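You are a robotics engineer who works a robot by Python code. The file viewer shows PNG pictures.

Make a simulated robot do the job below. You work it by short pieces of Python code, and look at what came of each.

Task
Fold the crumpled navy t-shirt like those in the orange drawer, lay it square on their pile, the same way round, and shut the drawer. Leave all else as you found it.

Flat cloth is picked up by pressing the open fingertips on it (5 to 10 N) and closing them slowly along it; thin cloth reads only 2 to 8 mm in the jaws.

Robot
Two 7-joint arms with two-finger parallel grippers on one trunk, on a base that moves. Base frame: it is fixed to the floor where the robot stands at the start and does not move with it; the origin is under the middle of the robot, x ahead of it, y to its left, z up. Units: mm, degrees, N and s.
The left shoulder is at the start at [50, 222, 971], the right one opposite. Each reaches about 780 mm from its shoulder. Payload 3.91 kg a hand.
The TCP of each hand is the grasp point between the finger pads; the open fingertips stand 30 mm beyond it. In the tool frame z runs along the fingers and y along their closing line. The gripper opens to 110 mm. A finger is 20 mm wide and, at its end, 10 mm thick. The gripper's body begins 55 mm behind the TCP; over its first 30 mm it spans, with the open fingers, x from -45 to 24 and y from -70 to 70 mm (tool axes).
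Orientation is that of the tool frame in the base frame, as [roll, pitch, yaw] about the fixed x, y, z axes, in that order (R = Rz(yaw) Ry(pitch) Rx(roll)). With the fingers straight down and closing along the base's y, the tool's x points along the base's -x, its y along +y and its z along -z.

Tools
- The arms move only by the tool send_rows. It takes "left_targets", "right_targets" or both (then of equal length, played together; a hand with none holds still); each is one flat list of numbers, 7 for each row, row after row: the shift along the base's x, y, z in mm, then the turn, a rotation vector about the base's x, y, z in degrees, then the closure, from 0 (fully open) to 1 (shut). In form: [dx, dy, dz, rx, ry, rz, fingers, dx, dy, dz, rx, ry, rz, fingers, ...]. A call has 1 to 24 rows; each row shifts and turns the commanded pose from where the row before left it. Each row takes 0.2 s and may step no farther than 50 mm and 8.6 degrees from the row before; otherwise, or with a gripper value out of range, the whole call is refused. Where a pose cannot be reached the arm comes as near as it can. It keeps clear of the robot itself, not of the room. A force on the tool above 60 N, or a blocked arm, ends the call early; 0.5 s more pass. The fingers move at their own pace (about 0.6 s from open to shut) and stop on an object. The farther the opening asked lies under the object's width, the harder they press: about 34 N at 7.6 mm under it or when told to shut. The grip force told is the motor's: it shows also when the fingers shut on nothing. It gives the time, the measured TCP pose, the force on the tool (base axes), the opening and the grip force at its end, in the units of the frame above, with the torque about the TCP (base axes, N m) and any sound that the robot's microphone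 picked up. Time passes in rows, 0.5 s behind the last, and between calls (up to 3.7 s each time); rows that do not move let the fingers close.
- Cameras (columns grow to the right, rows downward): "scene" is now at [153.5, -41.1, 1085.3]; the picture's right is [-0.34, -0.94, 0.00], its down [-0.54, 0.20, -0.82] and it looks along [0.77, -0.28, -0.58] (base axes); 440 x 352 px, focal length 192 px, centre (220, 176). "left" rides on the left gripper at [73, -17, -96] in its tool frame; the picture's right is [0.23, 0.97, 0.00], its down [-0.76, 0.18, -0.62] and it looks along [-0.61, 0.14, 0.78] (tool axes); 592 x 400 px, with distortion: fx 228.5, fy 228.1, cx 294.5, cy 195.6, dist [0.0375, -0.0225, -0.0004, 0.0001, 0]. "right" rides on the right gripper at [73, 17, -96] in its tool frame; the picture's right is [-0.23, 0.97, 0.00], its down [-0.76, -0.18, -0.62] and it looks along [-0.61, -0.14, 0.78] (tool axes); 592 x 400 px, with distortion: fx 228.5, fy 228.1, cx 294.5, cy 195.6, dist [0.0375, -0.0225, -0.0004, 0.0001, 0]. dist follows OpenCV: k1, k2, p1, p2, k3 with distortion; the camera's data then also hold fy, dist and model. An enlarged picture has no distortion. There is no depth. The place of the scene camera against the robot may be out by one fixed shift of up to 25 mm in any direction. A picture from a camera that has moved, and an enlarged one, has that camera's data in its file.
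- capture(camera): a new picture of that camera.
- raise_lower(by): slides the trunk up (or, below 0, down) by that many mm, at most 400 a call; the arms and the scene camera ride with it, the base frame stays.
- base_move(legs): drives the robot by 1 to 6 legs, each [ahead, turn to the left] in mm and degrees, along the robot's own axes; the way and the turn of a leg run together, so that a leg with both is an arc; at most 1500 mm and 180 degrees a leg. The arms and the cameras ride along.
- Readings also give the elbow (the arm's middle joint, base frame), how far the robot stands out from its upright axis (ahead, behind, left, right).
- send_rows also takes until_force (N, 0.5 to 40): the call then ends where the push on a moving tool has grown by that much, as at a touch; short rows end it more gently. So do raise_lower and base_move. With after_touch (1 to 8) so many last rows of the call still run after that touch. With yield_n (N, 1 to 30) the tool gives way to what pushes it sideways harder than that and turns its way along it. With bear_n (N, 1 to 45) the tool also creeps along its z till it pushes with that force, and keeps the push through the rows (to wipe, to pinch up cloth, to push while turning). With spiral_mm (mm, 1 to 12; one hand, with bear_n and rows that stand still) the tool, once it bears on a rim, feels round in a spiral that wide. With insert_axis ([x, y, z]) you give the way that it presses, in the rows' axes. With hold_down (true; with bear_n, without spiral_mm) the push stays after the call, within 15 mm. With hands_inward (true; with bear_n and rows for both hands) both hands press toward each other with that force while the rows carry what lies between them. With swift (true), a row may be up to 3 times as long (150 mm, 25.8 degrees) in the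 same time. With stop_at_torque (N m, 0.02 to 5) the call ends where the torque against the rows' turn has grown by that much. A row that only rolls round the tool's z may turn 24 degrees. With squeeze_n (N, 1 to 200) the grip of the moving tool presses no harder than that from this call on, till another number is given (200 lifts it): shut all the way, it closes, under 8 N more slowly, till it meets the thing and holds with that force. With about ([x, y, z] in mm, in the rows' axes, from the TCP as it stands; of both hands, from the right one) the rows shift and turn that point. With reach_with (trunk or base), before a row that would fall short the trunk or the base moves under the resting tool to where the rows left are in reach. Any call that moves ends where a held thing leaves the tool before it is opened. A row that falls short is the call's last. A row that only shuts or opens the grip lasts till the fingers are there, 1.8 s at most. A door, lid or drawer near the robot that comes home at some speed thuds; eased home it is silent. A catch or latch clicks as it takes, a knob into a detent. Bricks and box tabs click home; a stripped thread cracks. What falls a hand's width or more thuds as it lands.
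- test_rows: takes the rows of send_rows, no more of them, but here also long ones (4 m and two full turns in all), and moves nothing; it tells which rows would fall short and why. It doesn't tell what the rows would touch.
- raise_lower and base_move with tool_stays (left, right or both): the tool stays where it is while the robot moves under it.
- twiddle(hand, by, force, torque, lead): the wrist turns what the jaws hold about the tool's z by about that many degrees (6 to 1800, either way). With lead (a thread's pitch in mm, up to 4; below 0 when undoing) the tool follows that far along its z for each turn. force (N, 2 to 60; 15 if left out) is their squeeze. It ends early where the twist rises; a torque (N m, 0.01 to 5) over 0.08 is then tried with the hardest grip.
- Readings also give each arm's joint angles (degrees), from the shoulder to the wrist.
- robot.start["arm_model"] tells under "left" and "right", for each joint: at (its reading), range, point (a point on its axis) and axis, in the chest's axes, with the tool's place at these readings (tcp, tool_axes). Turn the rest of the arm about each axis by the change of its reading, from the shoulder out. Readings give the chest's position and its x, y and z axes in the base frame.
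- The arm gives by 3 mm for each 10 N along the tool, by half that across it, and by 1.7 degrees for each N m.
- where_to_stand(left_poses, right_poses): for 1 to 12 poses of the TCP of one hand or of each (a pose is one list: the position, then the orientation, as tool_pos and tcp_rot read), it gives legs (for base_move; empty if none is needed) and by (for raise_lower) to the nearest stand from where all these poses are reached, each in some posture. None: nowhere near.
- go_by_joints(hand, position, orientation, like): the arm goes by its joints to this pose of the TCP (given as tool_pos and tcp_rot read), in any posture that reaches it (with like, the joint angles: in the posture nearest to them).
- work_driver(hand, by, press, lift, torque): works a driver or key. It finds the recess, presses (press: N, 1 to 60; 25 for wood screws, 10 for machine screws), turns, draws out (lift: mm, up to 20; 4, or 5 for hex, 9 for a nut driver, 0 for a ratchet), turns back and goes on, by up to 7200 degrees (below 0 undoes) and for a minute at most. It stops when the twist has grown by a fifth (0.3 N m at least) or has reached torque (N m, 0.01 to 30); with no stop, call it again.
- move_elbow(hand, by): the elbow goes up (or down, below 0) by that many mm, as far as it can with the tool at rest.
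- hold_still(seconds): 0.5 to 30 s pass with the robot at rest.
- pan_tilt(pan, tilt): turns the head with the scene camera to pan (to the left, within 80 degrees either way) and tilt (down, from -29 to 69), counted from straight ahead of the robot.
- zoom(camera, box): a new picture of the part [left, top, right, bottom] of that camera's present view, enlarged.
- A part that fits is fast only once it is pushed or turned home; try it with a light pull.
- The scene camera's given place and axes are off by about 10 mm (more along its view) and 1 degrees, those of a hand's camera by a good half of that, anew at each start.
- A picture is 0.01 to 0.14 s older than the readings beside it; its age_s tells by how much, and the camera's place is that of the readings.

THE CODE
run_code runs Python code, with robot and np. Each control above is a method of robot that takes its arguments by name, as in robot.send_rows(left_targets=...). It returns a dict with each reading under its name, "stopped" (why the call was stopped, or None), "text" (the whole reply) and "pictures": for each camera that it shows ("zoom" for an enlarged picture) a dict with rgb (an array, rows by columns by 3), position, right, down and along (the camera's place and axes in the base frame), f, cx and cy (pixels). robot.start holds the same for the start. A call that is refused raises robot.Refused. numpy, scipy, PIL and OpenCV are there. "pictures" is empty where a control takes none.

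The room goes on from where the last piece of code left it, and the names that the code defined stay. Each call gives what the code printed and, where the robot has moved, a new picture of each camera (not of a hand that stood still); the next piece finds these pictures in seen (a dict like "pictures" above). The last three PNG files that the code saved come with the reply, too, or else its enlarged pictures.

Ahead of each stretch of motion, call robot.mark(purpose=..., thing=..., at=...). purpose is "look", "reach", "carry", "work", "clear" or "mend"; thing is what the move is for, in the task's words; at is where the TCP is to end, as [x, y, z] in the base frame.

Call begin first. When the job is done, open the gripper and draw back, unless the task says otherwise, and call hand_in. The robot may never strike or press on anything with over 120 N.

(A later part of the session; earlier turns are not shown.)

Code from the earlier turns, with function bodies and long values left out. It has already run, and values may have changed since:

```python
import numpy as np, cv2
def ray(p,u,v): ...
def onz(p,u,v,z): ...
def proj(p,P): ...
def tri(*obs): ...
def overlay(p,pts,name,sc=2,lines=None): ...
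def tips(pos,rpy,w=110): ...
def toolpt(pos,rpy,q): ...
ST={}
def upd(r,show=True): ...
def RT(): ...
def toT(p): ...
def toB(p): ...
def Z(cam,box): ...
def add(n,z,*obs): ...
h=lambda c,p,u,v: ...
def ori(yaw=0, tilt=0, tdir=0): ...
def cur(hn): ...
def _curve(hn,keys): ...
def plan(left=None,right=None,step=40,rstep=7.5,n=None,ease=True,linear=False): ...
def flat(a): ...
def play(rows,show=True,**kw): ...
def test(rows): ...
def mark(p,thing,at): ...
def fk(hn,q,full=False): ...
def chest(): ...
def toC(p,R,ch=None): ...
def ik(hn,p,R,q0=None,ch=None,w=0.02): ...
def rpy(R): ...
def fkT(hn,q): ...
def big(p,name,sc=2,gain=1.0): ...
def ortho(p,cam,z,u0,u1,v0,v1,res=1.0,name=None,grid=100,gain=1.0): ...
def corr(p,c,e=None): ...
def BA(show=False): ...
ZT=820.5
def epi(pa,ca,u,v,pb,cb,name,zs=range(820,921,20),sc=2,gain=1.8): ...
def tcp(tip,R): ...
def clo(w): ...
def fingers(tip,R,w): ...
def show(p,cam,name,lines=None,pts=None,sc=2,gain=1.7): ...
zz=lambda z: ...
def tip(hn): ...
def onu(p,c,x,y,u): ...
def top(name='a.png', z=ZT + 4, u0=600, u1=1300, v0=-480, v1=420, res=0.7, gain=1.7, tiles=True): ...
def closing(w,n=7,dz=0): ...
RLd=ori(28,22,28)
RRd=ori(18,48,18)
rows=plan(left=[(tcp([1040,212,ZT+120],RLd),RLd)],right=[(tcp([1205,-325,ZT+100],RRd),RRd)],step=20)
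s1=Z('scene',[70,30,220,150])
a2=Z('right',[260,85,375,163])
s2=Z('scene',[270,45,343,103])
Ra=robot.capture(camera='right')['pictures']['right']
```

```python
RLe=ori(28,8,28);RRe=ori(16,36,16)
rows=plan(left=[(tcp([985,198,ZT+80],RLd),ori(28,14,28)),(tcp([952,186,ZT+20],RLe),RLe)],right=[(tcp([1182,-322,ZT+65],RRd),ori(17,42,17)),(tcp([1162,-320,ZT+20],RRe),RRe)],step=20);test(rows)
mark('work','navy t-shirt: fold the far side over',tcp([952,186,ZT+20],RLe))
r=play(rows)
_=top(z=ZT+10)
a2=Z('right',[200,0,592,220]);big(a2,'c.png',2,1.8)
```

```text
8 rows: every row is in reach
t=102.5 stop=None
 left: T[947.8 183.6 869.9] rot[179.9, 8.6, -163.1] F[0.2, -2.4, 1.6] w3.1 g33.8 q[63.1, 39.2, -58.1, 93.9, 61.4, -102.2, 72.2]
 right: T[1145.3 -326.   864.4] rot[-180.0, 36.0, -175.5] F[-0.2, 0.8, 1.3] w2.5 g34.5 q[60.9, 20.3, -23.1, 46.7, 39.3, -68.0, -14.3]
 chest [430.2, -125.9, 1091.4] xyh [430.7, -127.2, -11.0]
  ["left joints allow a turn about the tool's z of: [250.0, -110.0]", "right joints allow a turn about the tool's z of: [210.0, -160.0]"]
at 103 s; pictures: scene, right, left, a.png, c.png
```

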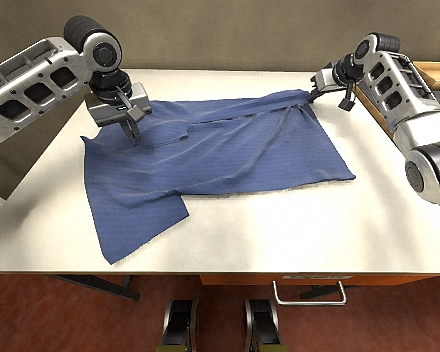

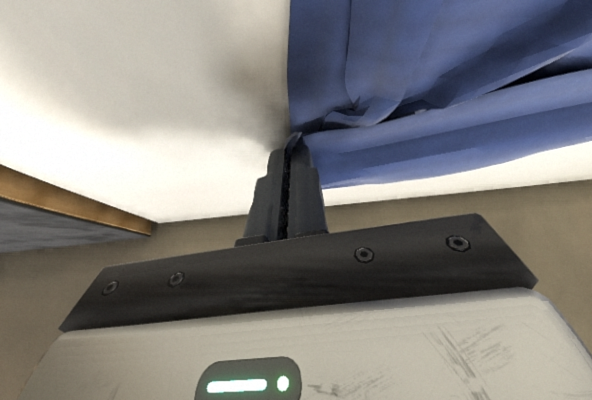

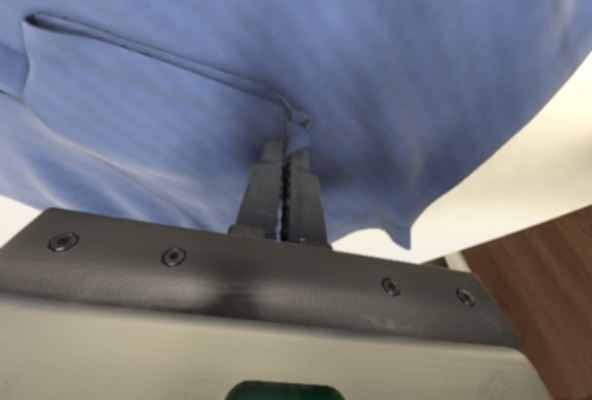

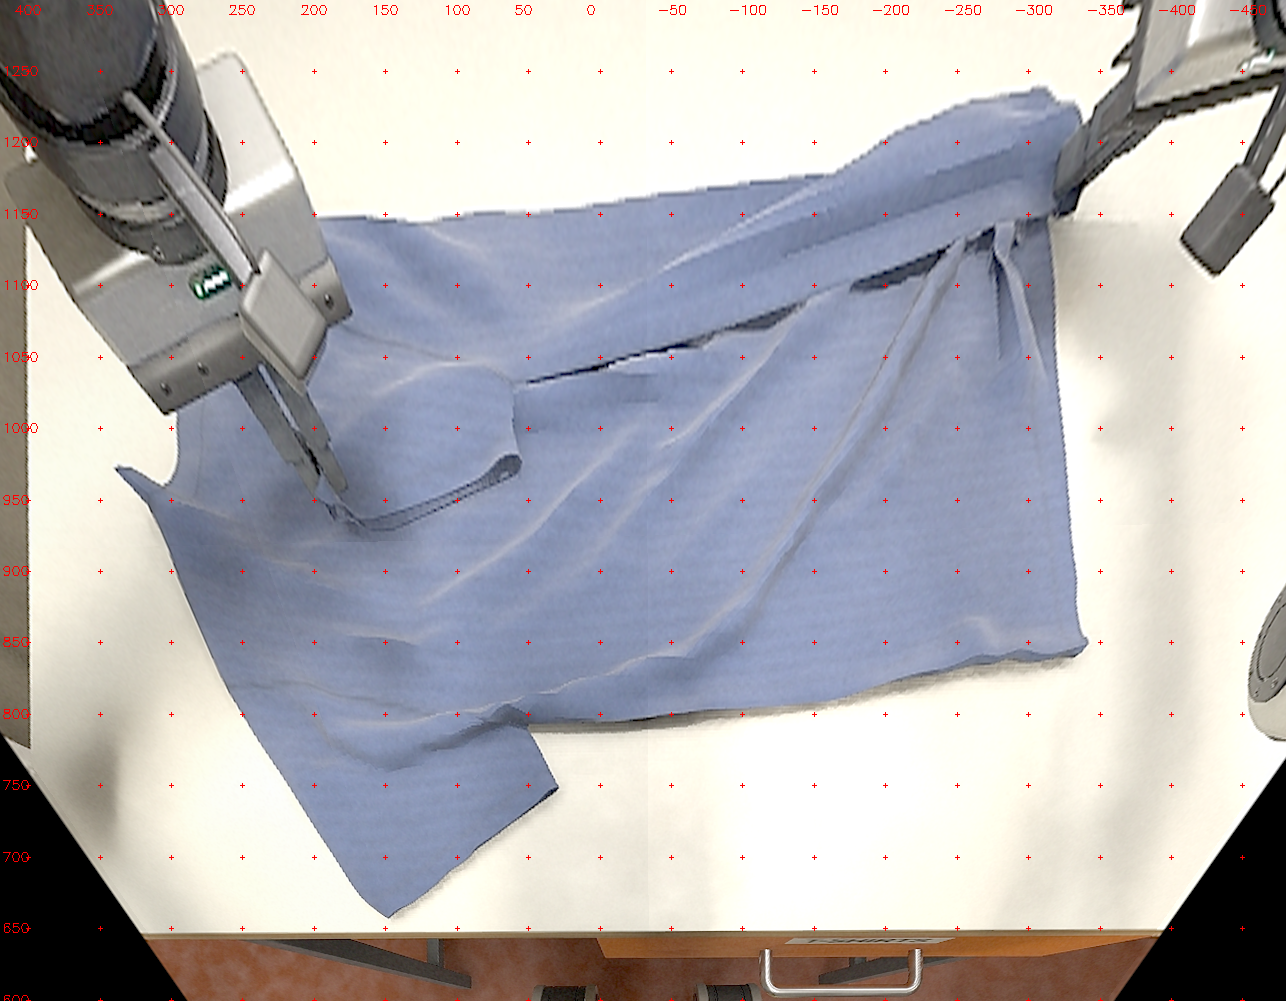

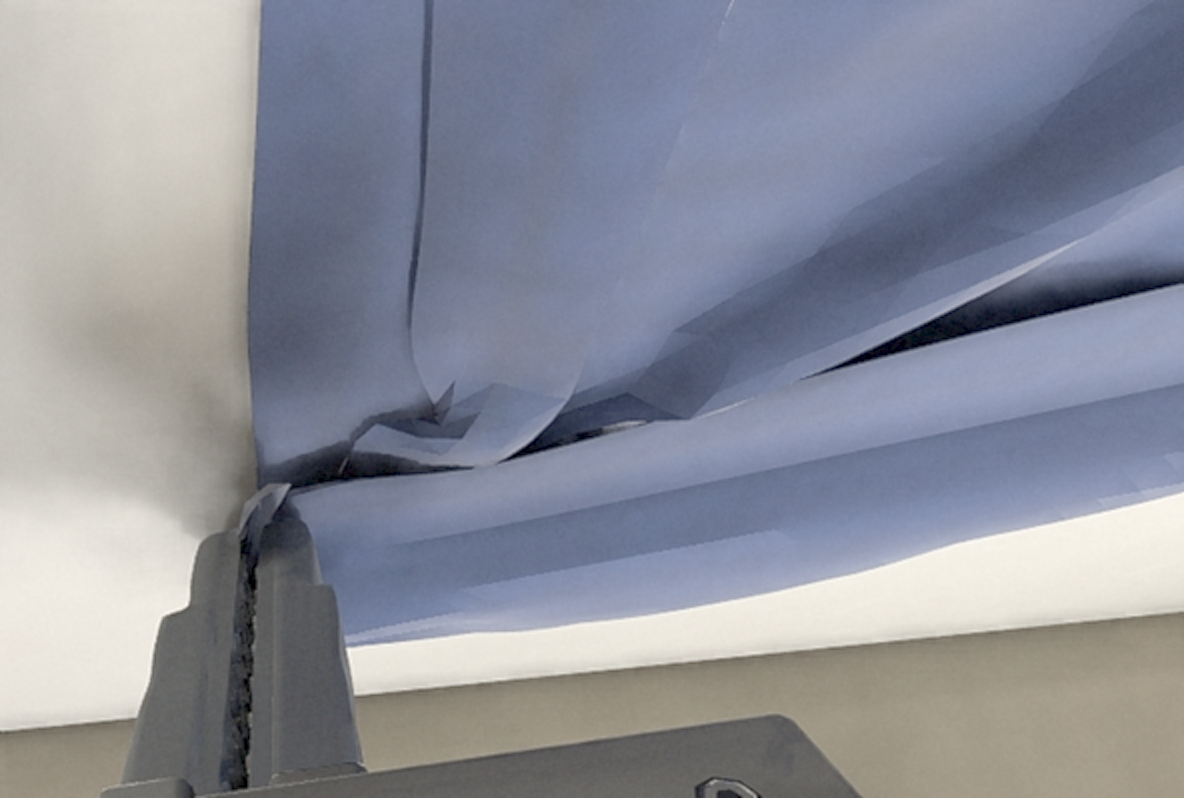

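```python
RRe=ori(14,32,14)
r=play(plan(left=[(tcp([952,188,ZT+14],RLe),RLe)],right=[(tcp([1148,-321,ZT+14],RRe),RRe)],step=8),show=False)
pL=cur('left')[0];pR=cur('right')[0]
mark('clear','navy t-shirt',pL+zz(70))
r=play({'left':np.array([[0,0,0,0,0,0,clo(26)]]),'right':np.array([[0,0,0,0,0,0,clo(26)]])},show=False)
r=play(plan(left=[(pL+[0,3,25],RLe),(pL+[-15,10,70],ori(15,6,15),clo(40))],right=[(pR+[-8,-12,20],RRe),(pR+[-35,-25,70],ori(26,26,26),clo(40))],step=22),show=False)
mark('reach','navy t-shirt: near cuff and near hem corner',[678,150,ZT+30])
r=upd(robot.raise_lower(by=90),False)
r=upd(robot.base_move(legs=[[-90,0]]))
_=top(z=ZT+5)
```

```text
t=108.6 stop=None
 left: T[ 845.1  196.2 1024.8] rot[180.0, 5.9, -176.5] F[-2.7, -0.3, -0.7] w40.5 g0.1 q[74.5, 44.7, -62.4, 96.2, 75.1, -104.6, 60.4]
 right: T[1008.9 -349.8 1020.4] rot[-179.9, 26.1, -165.1] F[0.0, -1.0, -1.0] w40.5 g0.0 q[66.0, 26.4, -23.9, 54.2, 45.9, -89.8, -21.4]
 chest [343.0, -109.0, 1181.9] xyh [345.4, -106.9, -11.1]
at 109 s; pictures: scene, right, left, a.png
```

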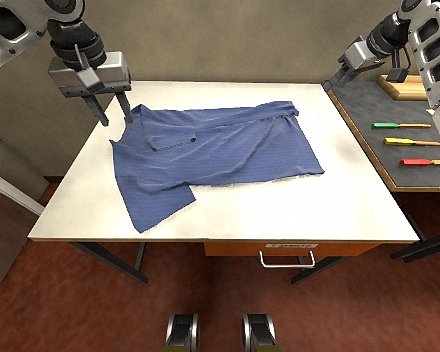

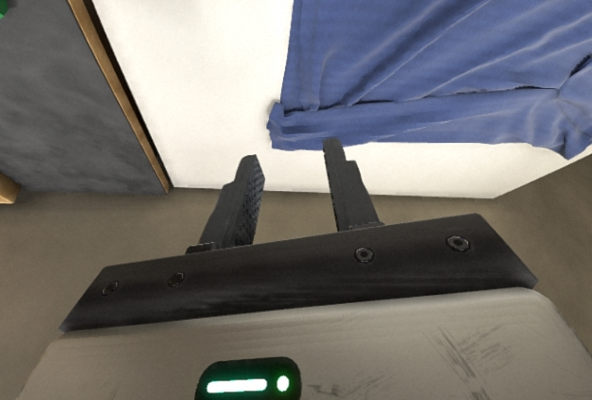

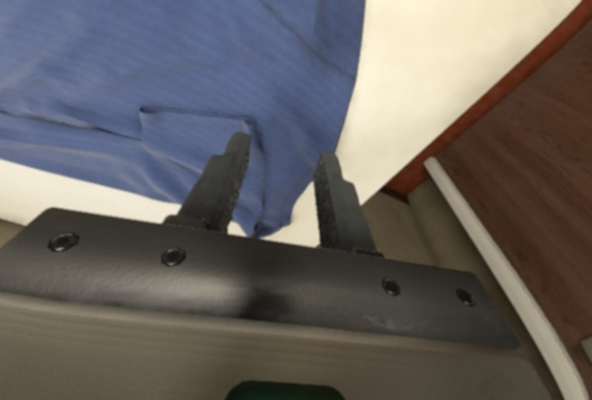

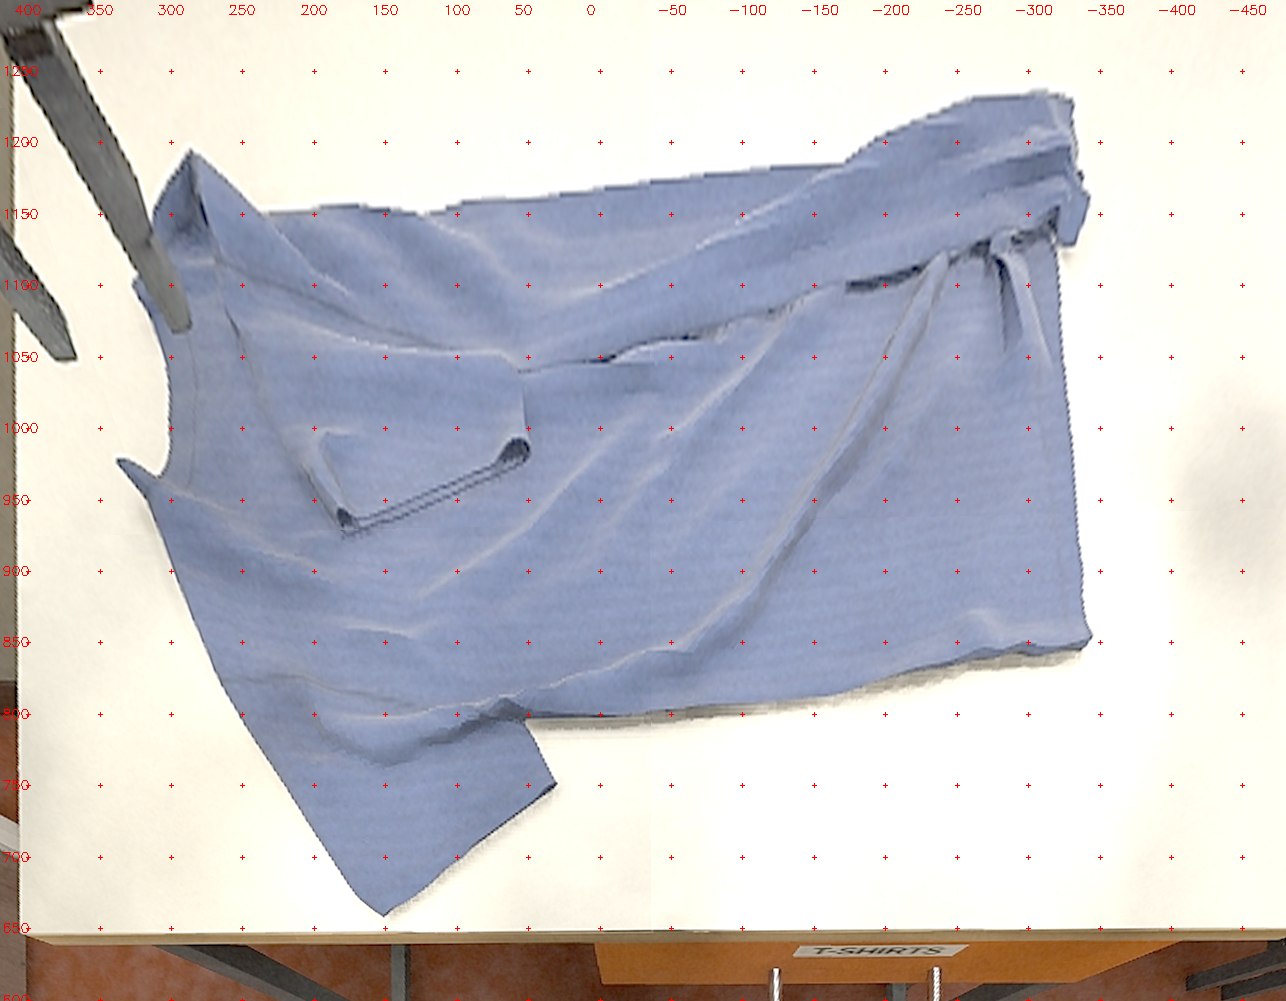

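```python
a2=Z('right',[250,30,450,165]);big(a2,'a.png',2,1.8);a3=Z('left',[130,90,350,240]);big(a3,'b.png',2,1.8)
RLn=ori(-85,0);RRn=ori(95,0)
tLn=np.array([679,148,ZT+1]);tRn=np.array([853,-321,ZT+1])
rows=plan(left=[(tcp(tLn+zz(40),RLn),RLn,clo(46))],right=[(tcp(tRn+zz(40),RRn),RRn,clo(50))],step=35);_=test(rows)
```

```text
15 rows: every row is in reach
at 109 s; pictures: scene, a.png, b.png
```

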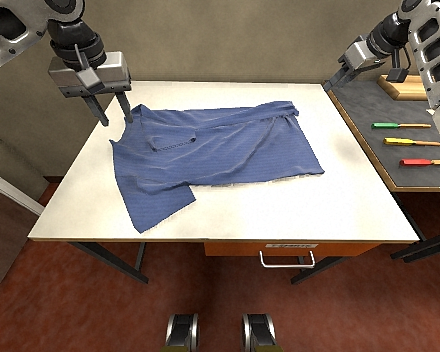

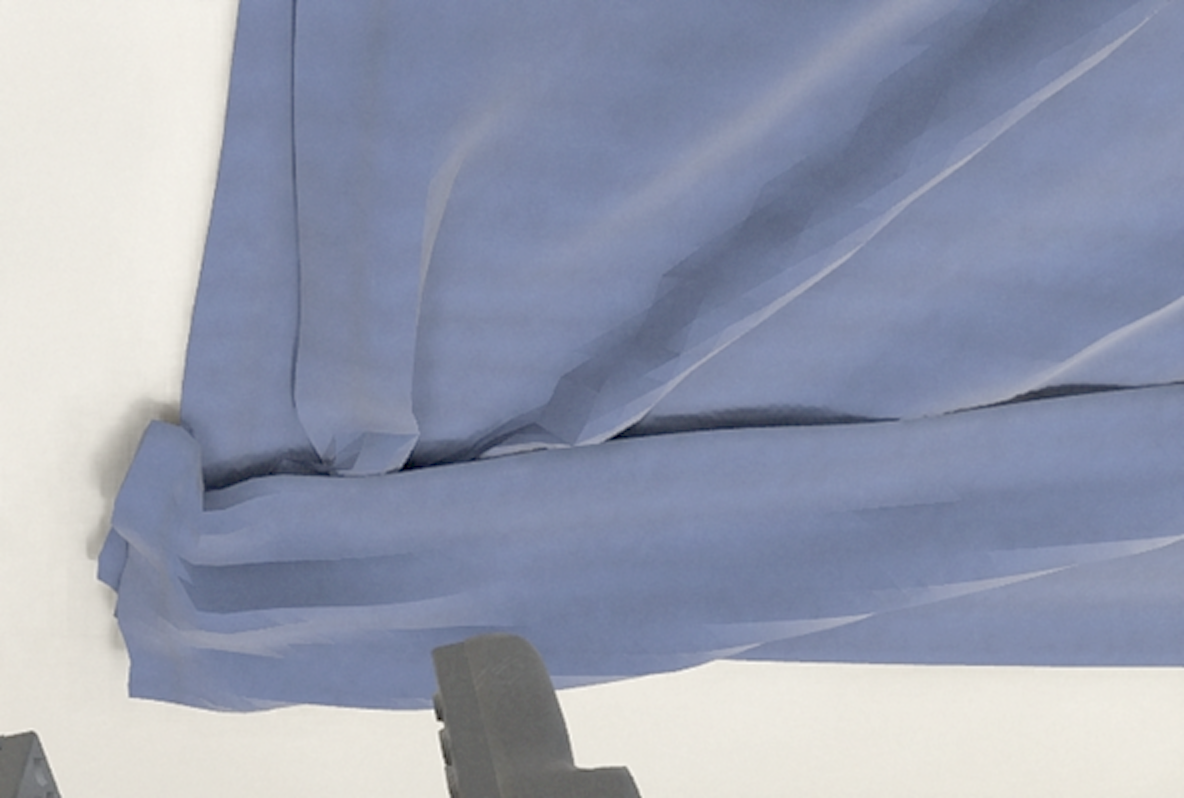

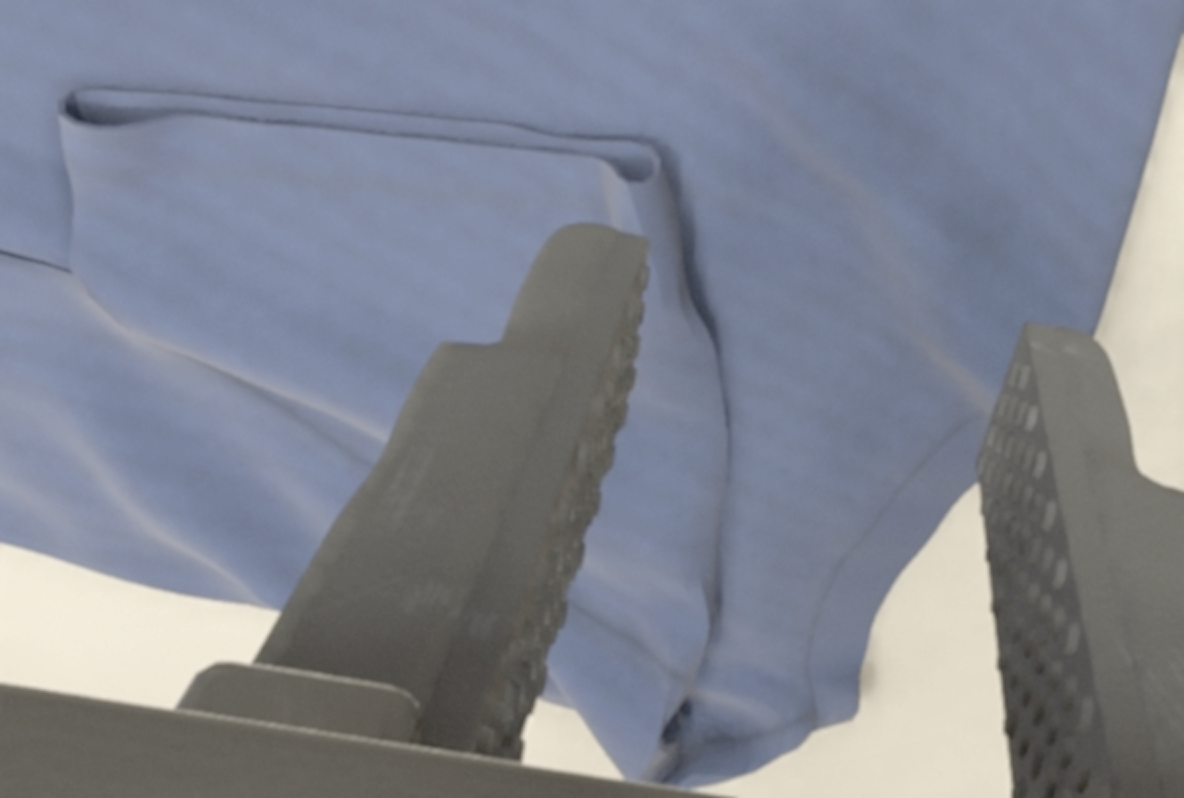

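```python
mark('reach','navy t-shirt: near cuff and near hem corner',tcp(tLn,RLn))
r=play(rows)
a1=Z('left',[170,20,400,175]);a2=Z('right',[185,20,415,175])
show(a1,'left','a.png',fingers(tLn,RLn,46));show(a2,'right','b.png',fingers(tRn,RRn,50))
```

```text
t=112.7 stop=None
 left: T[679.  147.8 891.2] rot[179.9, -0.2, 84.0] F[0.6, -1.9, 0.6] w46.4 g0.1 q[58.6, 54.5, -77.6, 128.1, 67.5, -90.5, -13.5]
 right: T[ 853.8 -321.2  891.8] rot[179.9, 0.1, -96.4] F[0.8, -0.7, -1.0] w49.6 g0.1 q[46.2, 38.1, -39.2, 84.5, 54.2, -103.6, -67.8]
 chest [342.9, -109.0, 1181.8] xyh [344.9, -106.8, -11.1]
  ["left joints allow a turn about the tool's z of: [160.0, -200.0]", "right joints allow a turn about the tool's z of: [250.0, -110.0]"]
at 113 s; pictures: scene, right, left, a.png, b.png
```

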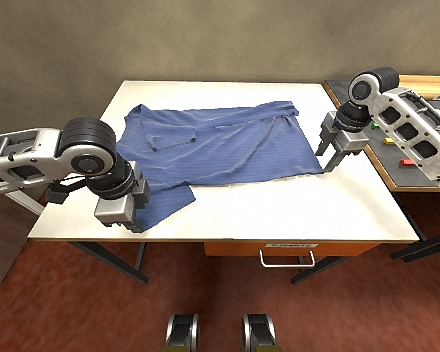

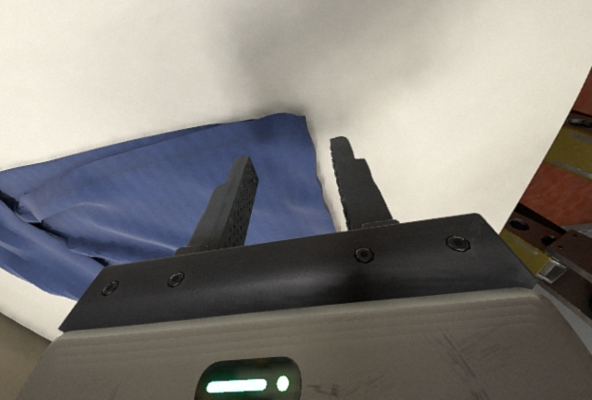

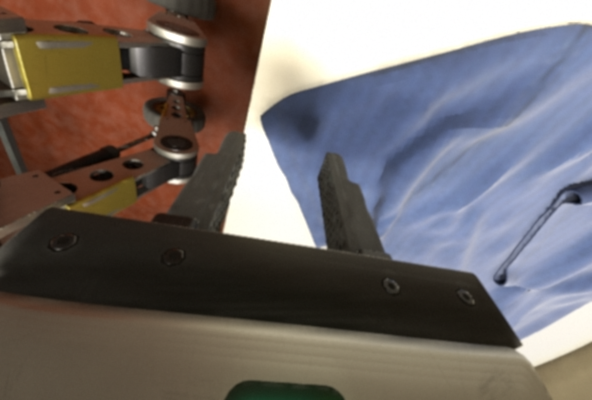

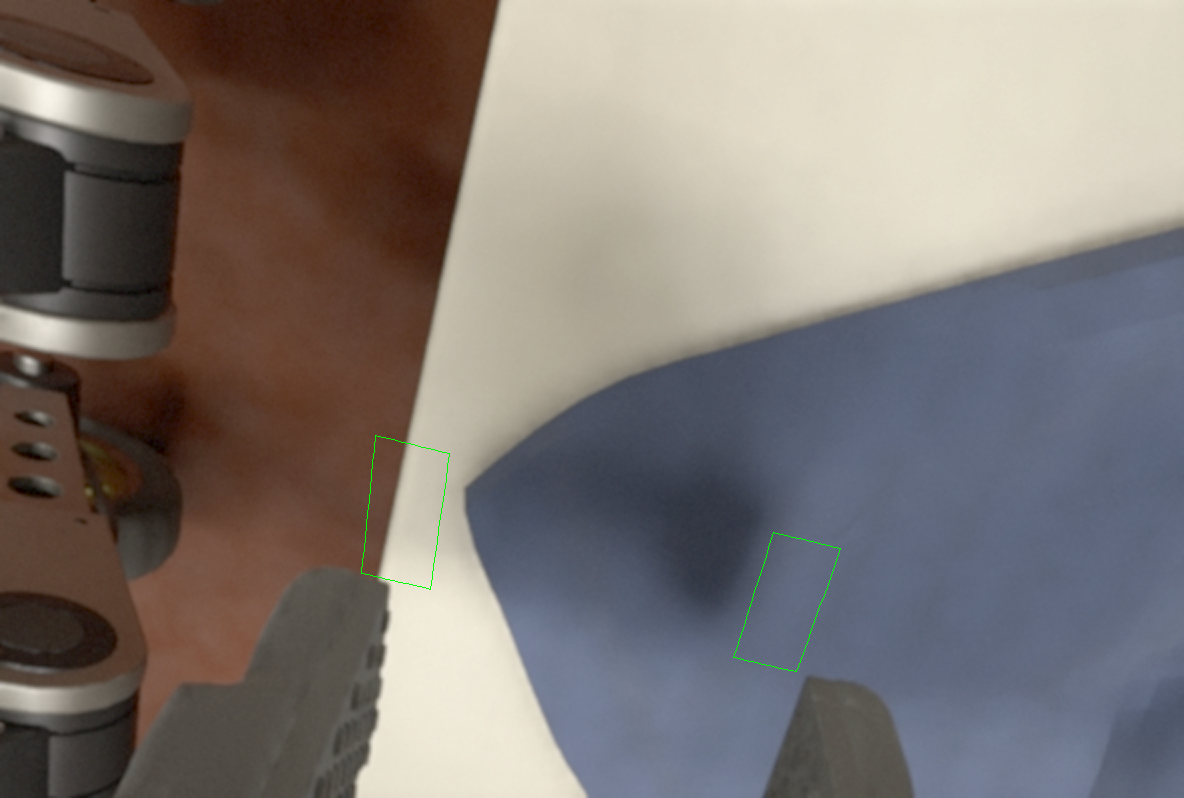

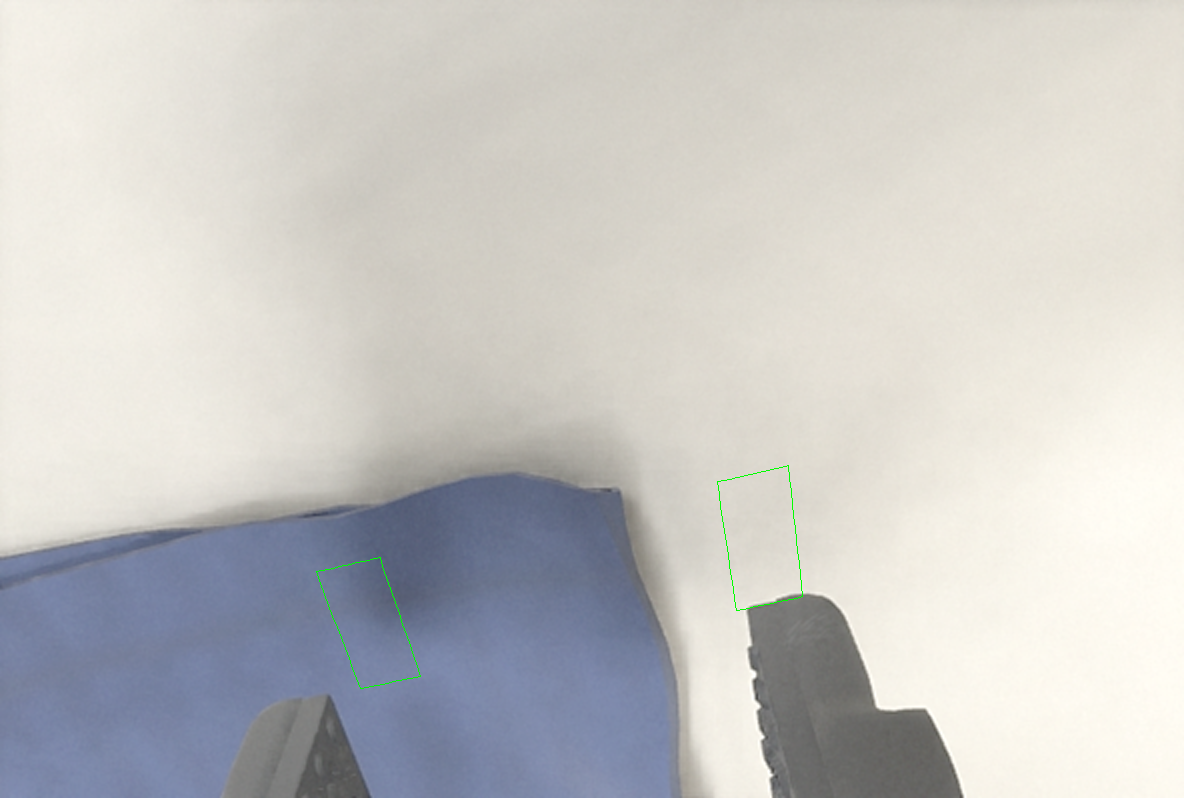

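```python
tLn=np.array([679,149,ZT-0.3]);tRn=np.array([853,-321,ZT-0.3])
rows=plan(left=[(tcp(tLn,RLn),RLn,clo(44))],right=[(tcp(tRn,RRn),RRn,clo(46))],step=10)
r=play(rows)
mark('work','navy t-shirt: pinch near cuff and hem corner',tcp(tLn,RLn))
r=play({'left':closing(44),'right':closing(46)})
a1=Z('left',[190,70,390,205]);a2=Z('right',[200,80,400,215]);big(a1,'a.png',1,1.8);big(a2,'b.png',1,1.8)
```

```text
t=114.3 stop=None
 left: T[679.3 148.6 852. ] rot[179.8, 0.1, 83.6] F[0.0, -0.2, 7.1] w43.5 g0.1 q[54.3, 53.8, -80.3, 124.5, 61.7, -85.5, -15.5]
 right: T[ 853.  -320.9  852.8] rot[-179.3, 0.0, -95.9] F[0.2, -1.5, 5.8] w46.6 g0.7 q[42.8, 37.4, -40.6, 82.1, 51.9, -97.7, -69.4]
 chest [342.2, -108.8, 1182.0] xyh [344.9, -106.8, -11.1]
  ["left joints allow a turn about the tool's z of: [160.0, -210.0]", "right joints allow a turn about the tool's z of: [300.0, -110.0]"]
t=122.1 stop=None
 left: T[679.  148.6 852.2] rot[179.7, 0.4, 83.6] F[1.1, -0.5, 4.8] w3.4 g31.9 q[54.1, 54.0, -80.2, 124.7, 61.7, -85.3, -15.5]
 right: T[ 853.4 -320.2  853. ] rot[-179.4, 0.0, -95.9] F[0.1, -0.9, 5.8] w6.9 g4.6 q[42.9, 37.3, -40.6, 82.0, 51.9, -97.8, -69.5]
 chest [342.5, -108.8, 1181.9] xyh [344.9, -106.8, -11.1]
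  ["left joints allow a turn about the tool's z of: [160.0, -210.0]", "right joints allow a turn about the tool's z of: [300.0, -110.0]"]
at 122 s; pictures: scene, right, left, a.png, b.png
```

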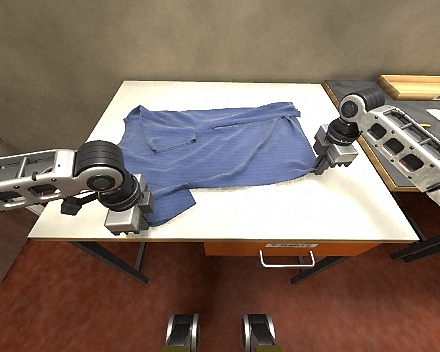

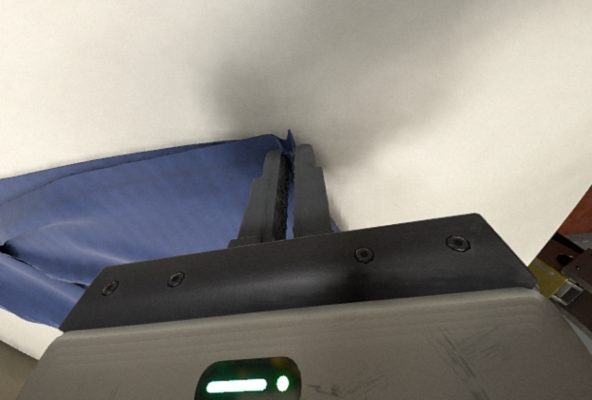

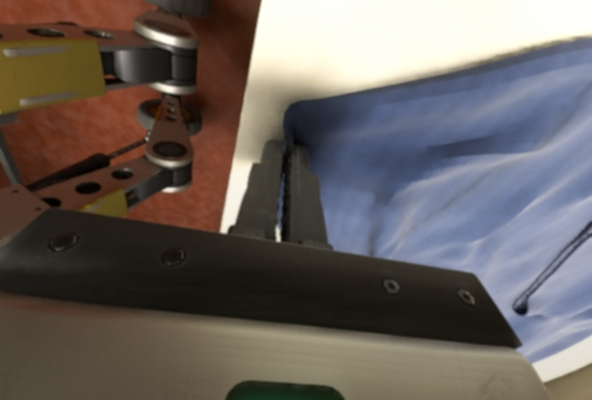

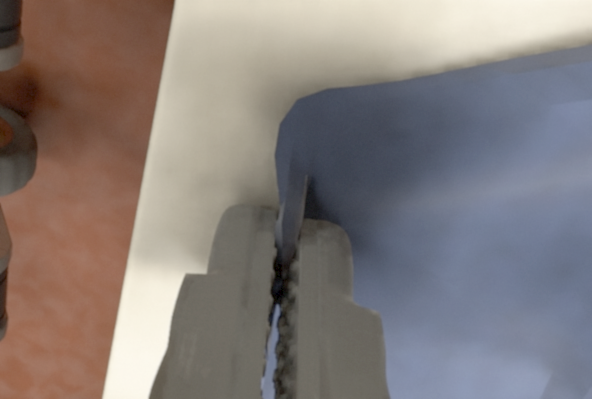

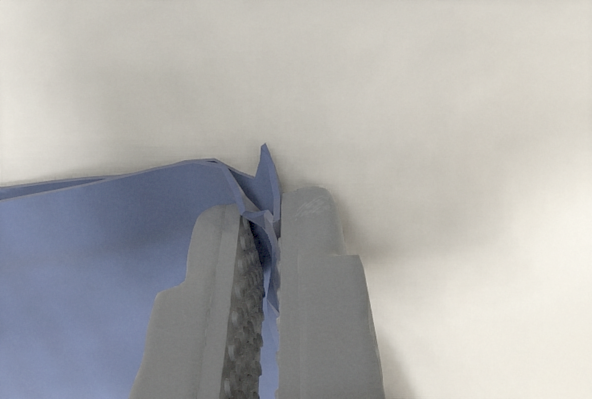

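```python
r=play({'right':np.array([[0,0,0,0,0,0,1.]])})
print(tip('left'),tip('right'))
_=top(z=ZT+5)
```

```text
t=122.4 stop=None
 left: T[679.  148.6 852.2] rot[179.7, 0.4, 83.6] F[1.1, -0.6, 4.7] w3.4 g31.1 q[54.1, 54.0, -80.2, 124.7, 61.7, -85.3, -15.5]
 right: T[ 853.4 -320.2  853. ] rot[-179.4, 0.0, -95.9] F[0.2, -0.9, 5.9] w6.9 g4.1 q[42.9, 37.3, -40.6, 82.0, 51.9, -97.8, -69.5]
 chest [342.5, -108.8, 1181.9] xyh [344.9, -106.8, -11.1]
  ["right joints allow a turn about the tool's z of: [300.0, -110.0]"]
[679.1 148.4 822.2] [ 853.7 -320.2  823. ]
at 122 s; pictures: scene, a.png
```

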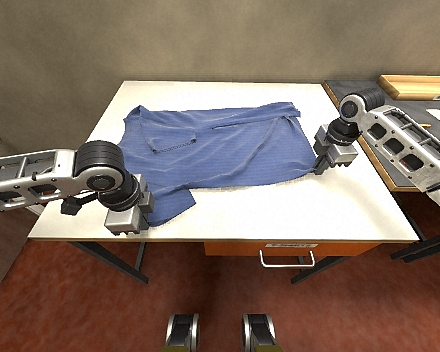

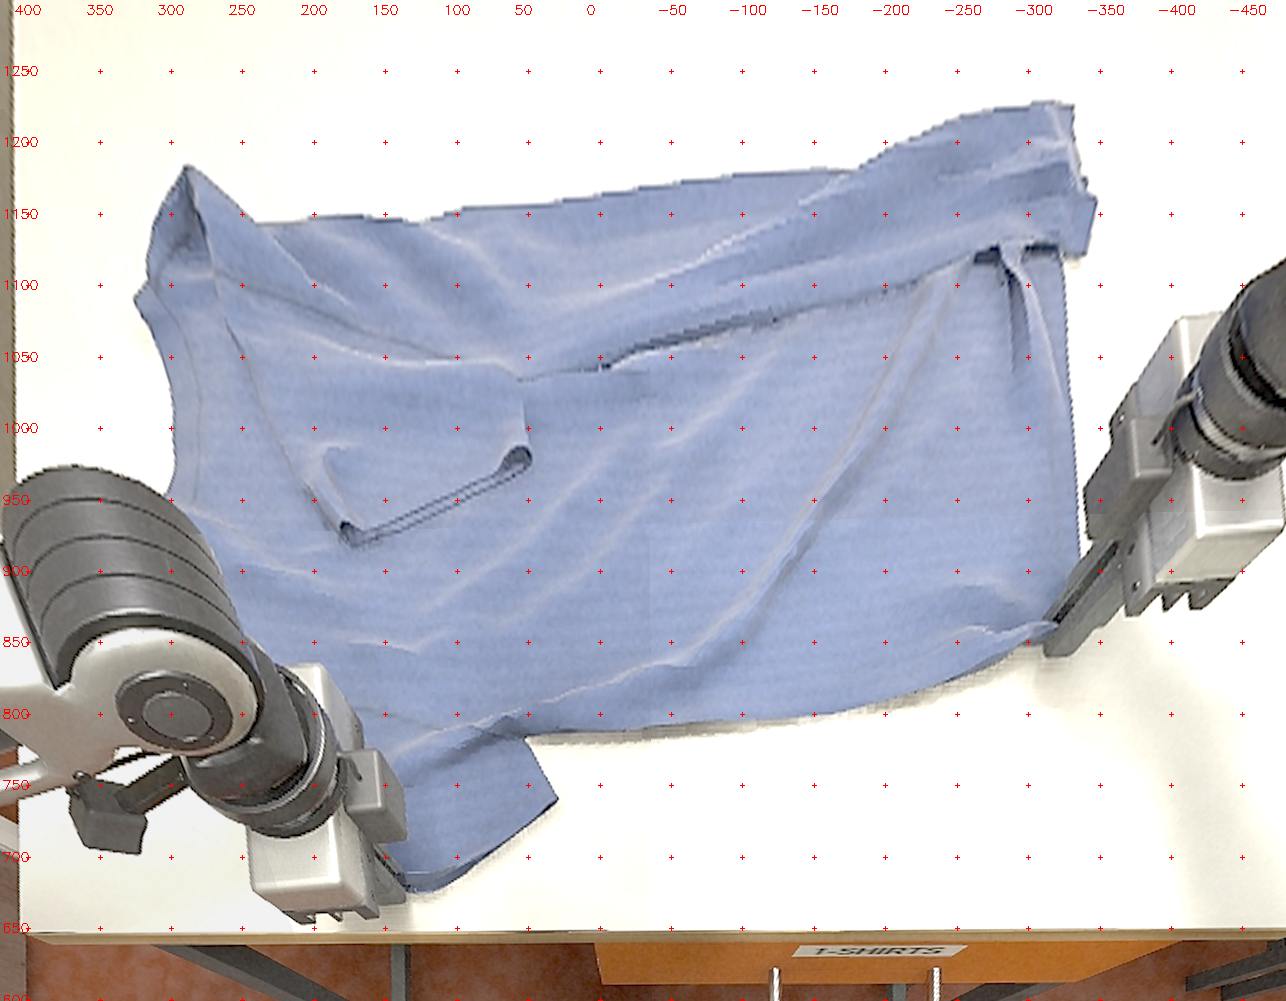

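```python
mark('mend','navy t-shirt: near hem corner',cur('right')[0])
r=play({'right':np.array([[0,0,0,0,0,0,clo(13)],[0,0,0,0,0,0,1.]])})
```

```text
t=133.0 stop=None
 left: T[679.1 148.6 852.2] rot[179.7, 0.4, 83.6] F[0.9, -0.3, 5.1] w3.4 g31.5 q[54.1, 54.0, -80.2, 124.7, 61.7, -85.3, -15.5]
 right: T[ 853.3 -320.1  853.3] rot[-179.2, -0.1, -95.8] F[0.9, 0.0, 2.6] w3.8 g9.7 q[42.8, 37.5, -40.6, 82.4, 51.8, -97.7, -69.3]
 chest [342.7, -108.9, 1181.8] xyh [344.9, -106.8, -11.1]
  ["right joints allow a turn about the tool's z of: [300.0, -110.0]"]
at 133 s; pictures: scene, right
```

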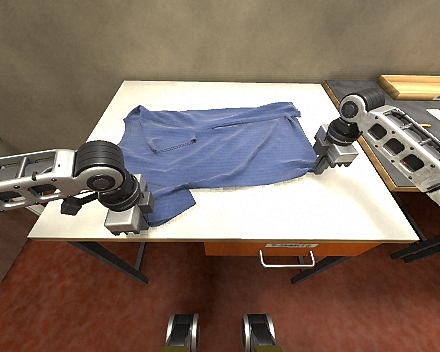

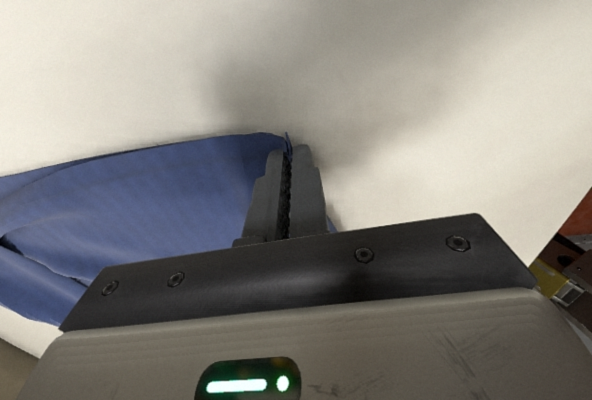

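```python
RLo=ori(-88,20,-88);RRo=ori(92,12,92)
mark('work','navy t-shirt: draw it near and smooth it',tcp([565,160,ZT+110],RLo))
rows=plan(left=[(tcp([662,152,ZT+40],RLn),ori(-86,8,-86)),(tcp([628,158,ZT+105],RLo),RLo)],right=[(tcp([815,-323,ZT+25],RRn),ori(94,5,94)),(tcp([737,-325,ZT+48],RRo),RRo)],step=16);test(rows)
r=play(rows)
if ST['right_grip_width']>1.5 and ST['left_grip_width']>1.5:
    r=upd(robot.base_move(legs=[[-62,0]]))
_=top(z=ZT+5,u0=550,u1=1250)
```

```text
9 rows: every row is in reach
t=135.9 stop=None
 left: T[628.3 168.6 952.3] rot[-179.7, 19.8, 81.0] F[0.3, -1.6, 2.6] w3.4 g31.5 q[55.4, 80.1, -67.2, 141.4, 87.5, -70.1, -29.7]
 right: T[ 737.3 -331.7  894.1] rot[179.6, 11.7, -99.2] F[1.8, -0.4, -0.5] w3.8 g9.8 q[21.6, 56.3, -23.8, 111.4, 71.6, -96.6, -58.4]
 chest [343.0, -109.0, 1181.8] xyh [344.9, -106.8, -11.1]
  ["left joints allow a turn about the tool's z of: [140.0, -200.0]", "right joints allow a turn about the tool's z of: [240.0, -110.0]"]
t=137.2 stop=None
 left: T[567.9 168.3 952.4] rot[-179.7, 19.8, 81.0] F[0.0, -1.6, 3.5] w3.4 g31.6 q[55.4, 80.1, -67.2, 141.3, 87.5, -70.1, -29.7]
 right: T[ 676.8 -332.   894.1] rot[179.6, 11.7, -99.2] F[-0.2, 0.6, -1.1] w3.8 g10.0 q[21.6, 56.3, -23.8, 111.4, 71.6, -96.6, -58.4]
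 chest [283.6, -97.5, 1181.8] xyh [281.2, -98.1, -10.7]
at 137 s; pictures: scene, right, left, a.png
```

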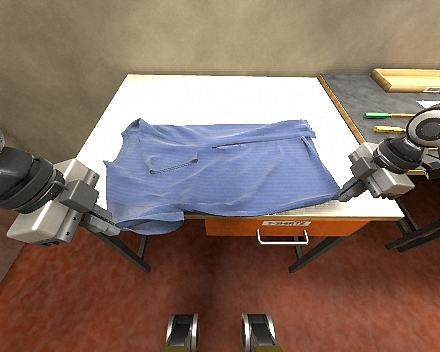

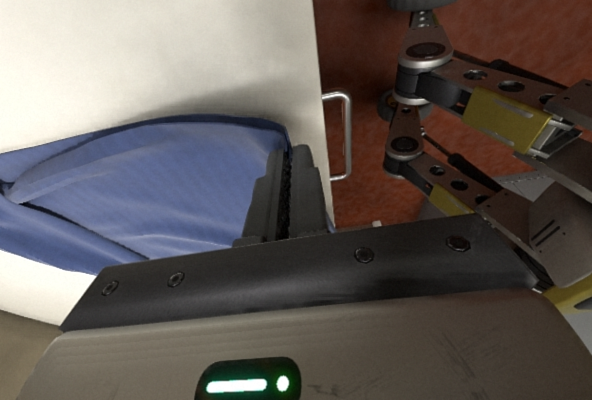

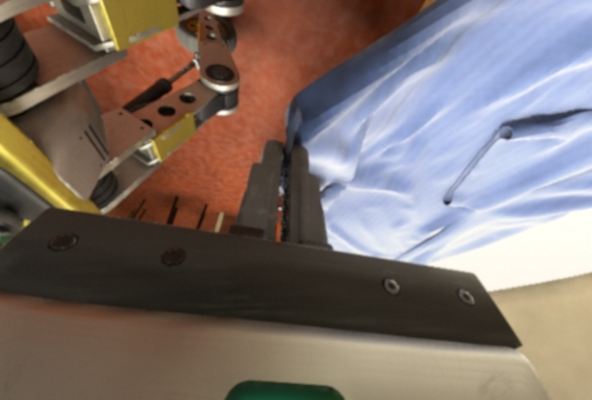

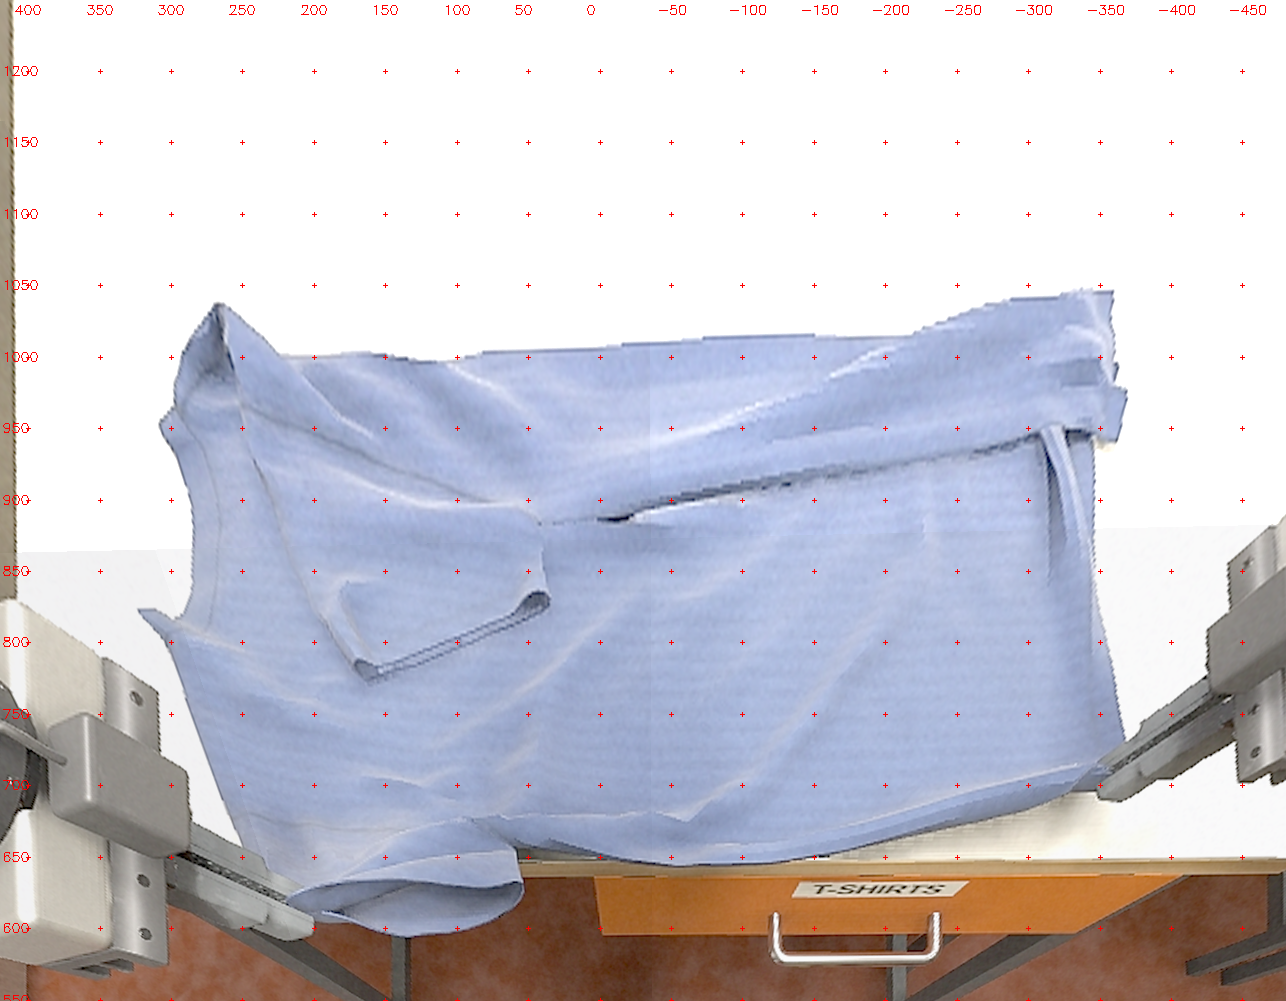

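```python
RLp=ori(-88,30,-70);RRp=ori(90,10,90)
mark('work','navy t-shirt: fold the near side over',tcp([745,160,ZT+188],RLp))
rows=plan(left=[(tcp([645,160,ZT+165],RLo),ori(-88,25,-80)),(tcp([745,160,ZT+188],RLp),RLp)],right=[(tcp([705,-327,ZT+64],RRo),RRo),(tcp([752,-328,ZT+72],RRp),RRp)],step=20);test(rows)
r=play(rows)
_=top(z=ZT+5,u0=550,u1=1250)
a1=Z('left',[170,0,592,270]);big(a1,'b.png',2,1.3)
```

```text
11 rows: every row is in reach
t=140.1 stop=None
 left: T[ 739.7  173.8 1034.1] rot[169.7, 28.5, 78.0] F[-0.5, -0.7, 1.2] w3.4 g31.3 q[66.3, 62.6, -57.4, 109.5, 97.1, -77.2, -45.2]
 right: T[ 752.  -333.3  922. ] rot[179.9, 9.9, -101.2] F[-0.4, -0.6, -0.8] w3.8 g9.8 q[40.9, 48.5, -33.3, 95.5, 69.3, -101.8, -60.7]
 chest [283.5, -97.4, 1181.3] xyh [280.8, -98.1, -10.7]
  ["left joints allow a turn about the tool's z of: [120.0, -210.0]", "right joints allow a turn about the tool's z of: [240.0, -110.0]"]
at 141 s; pictures: scene, right, left, a.png, b.png
```

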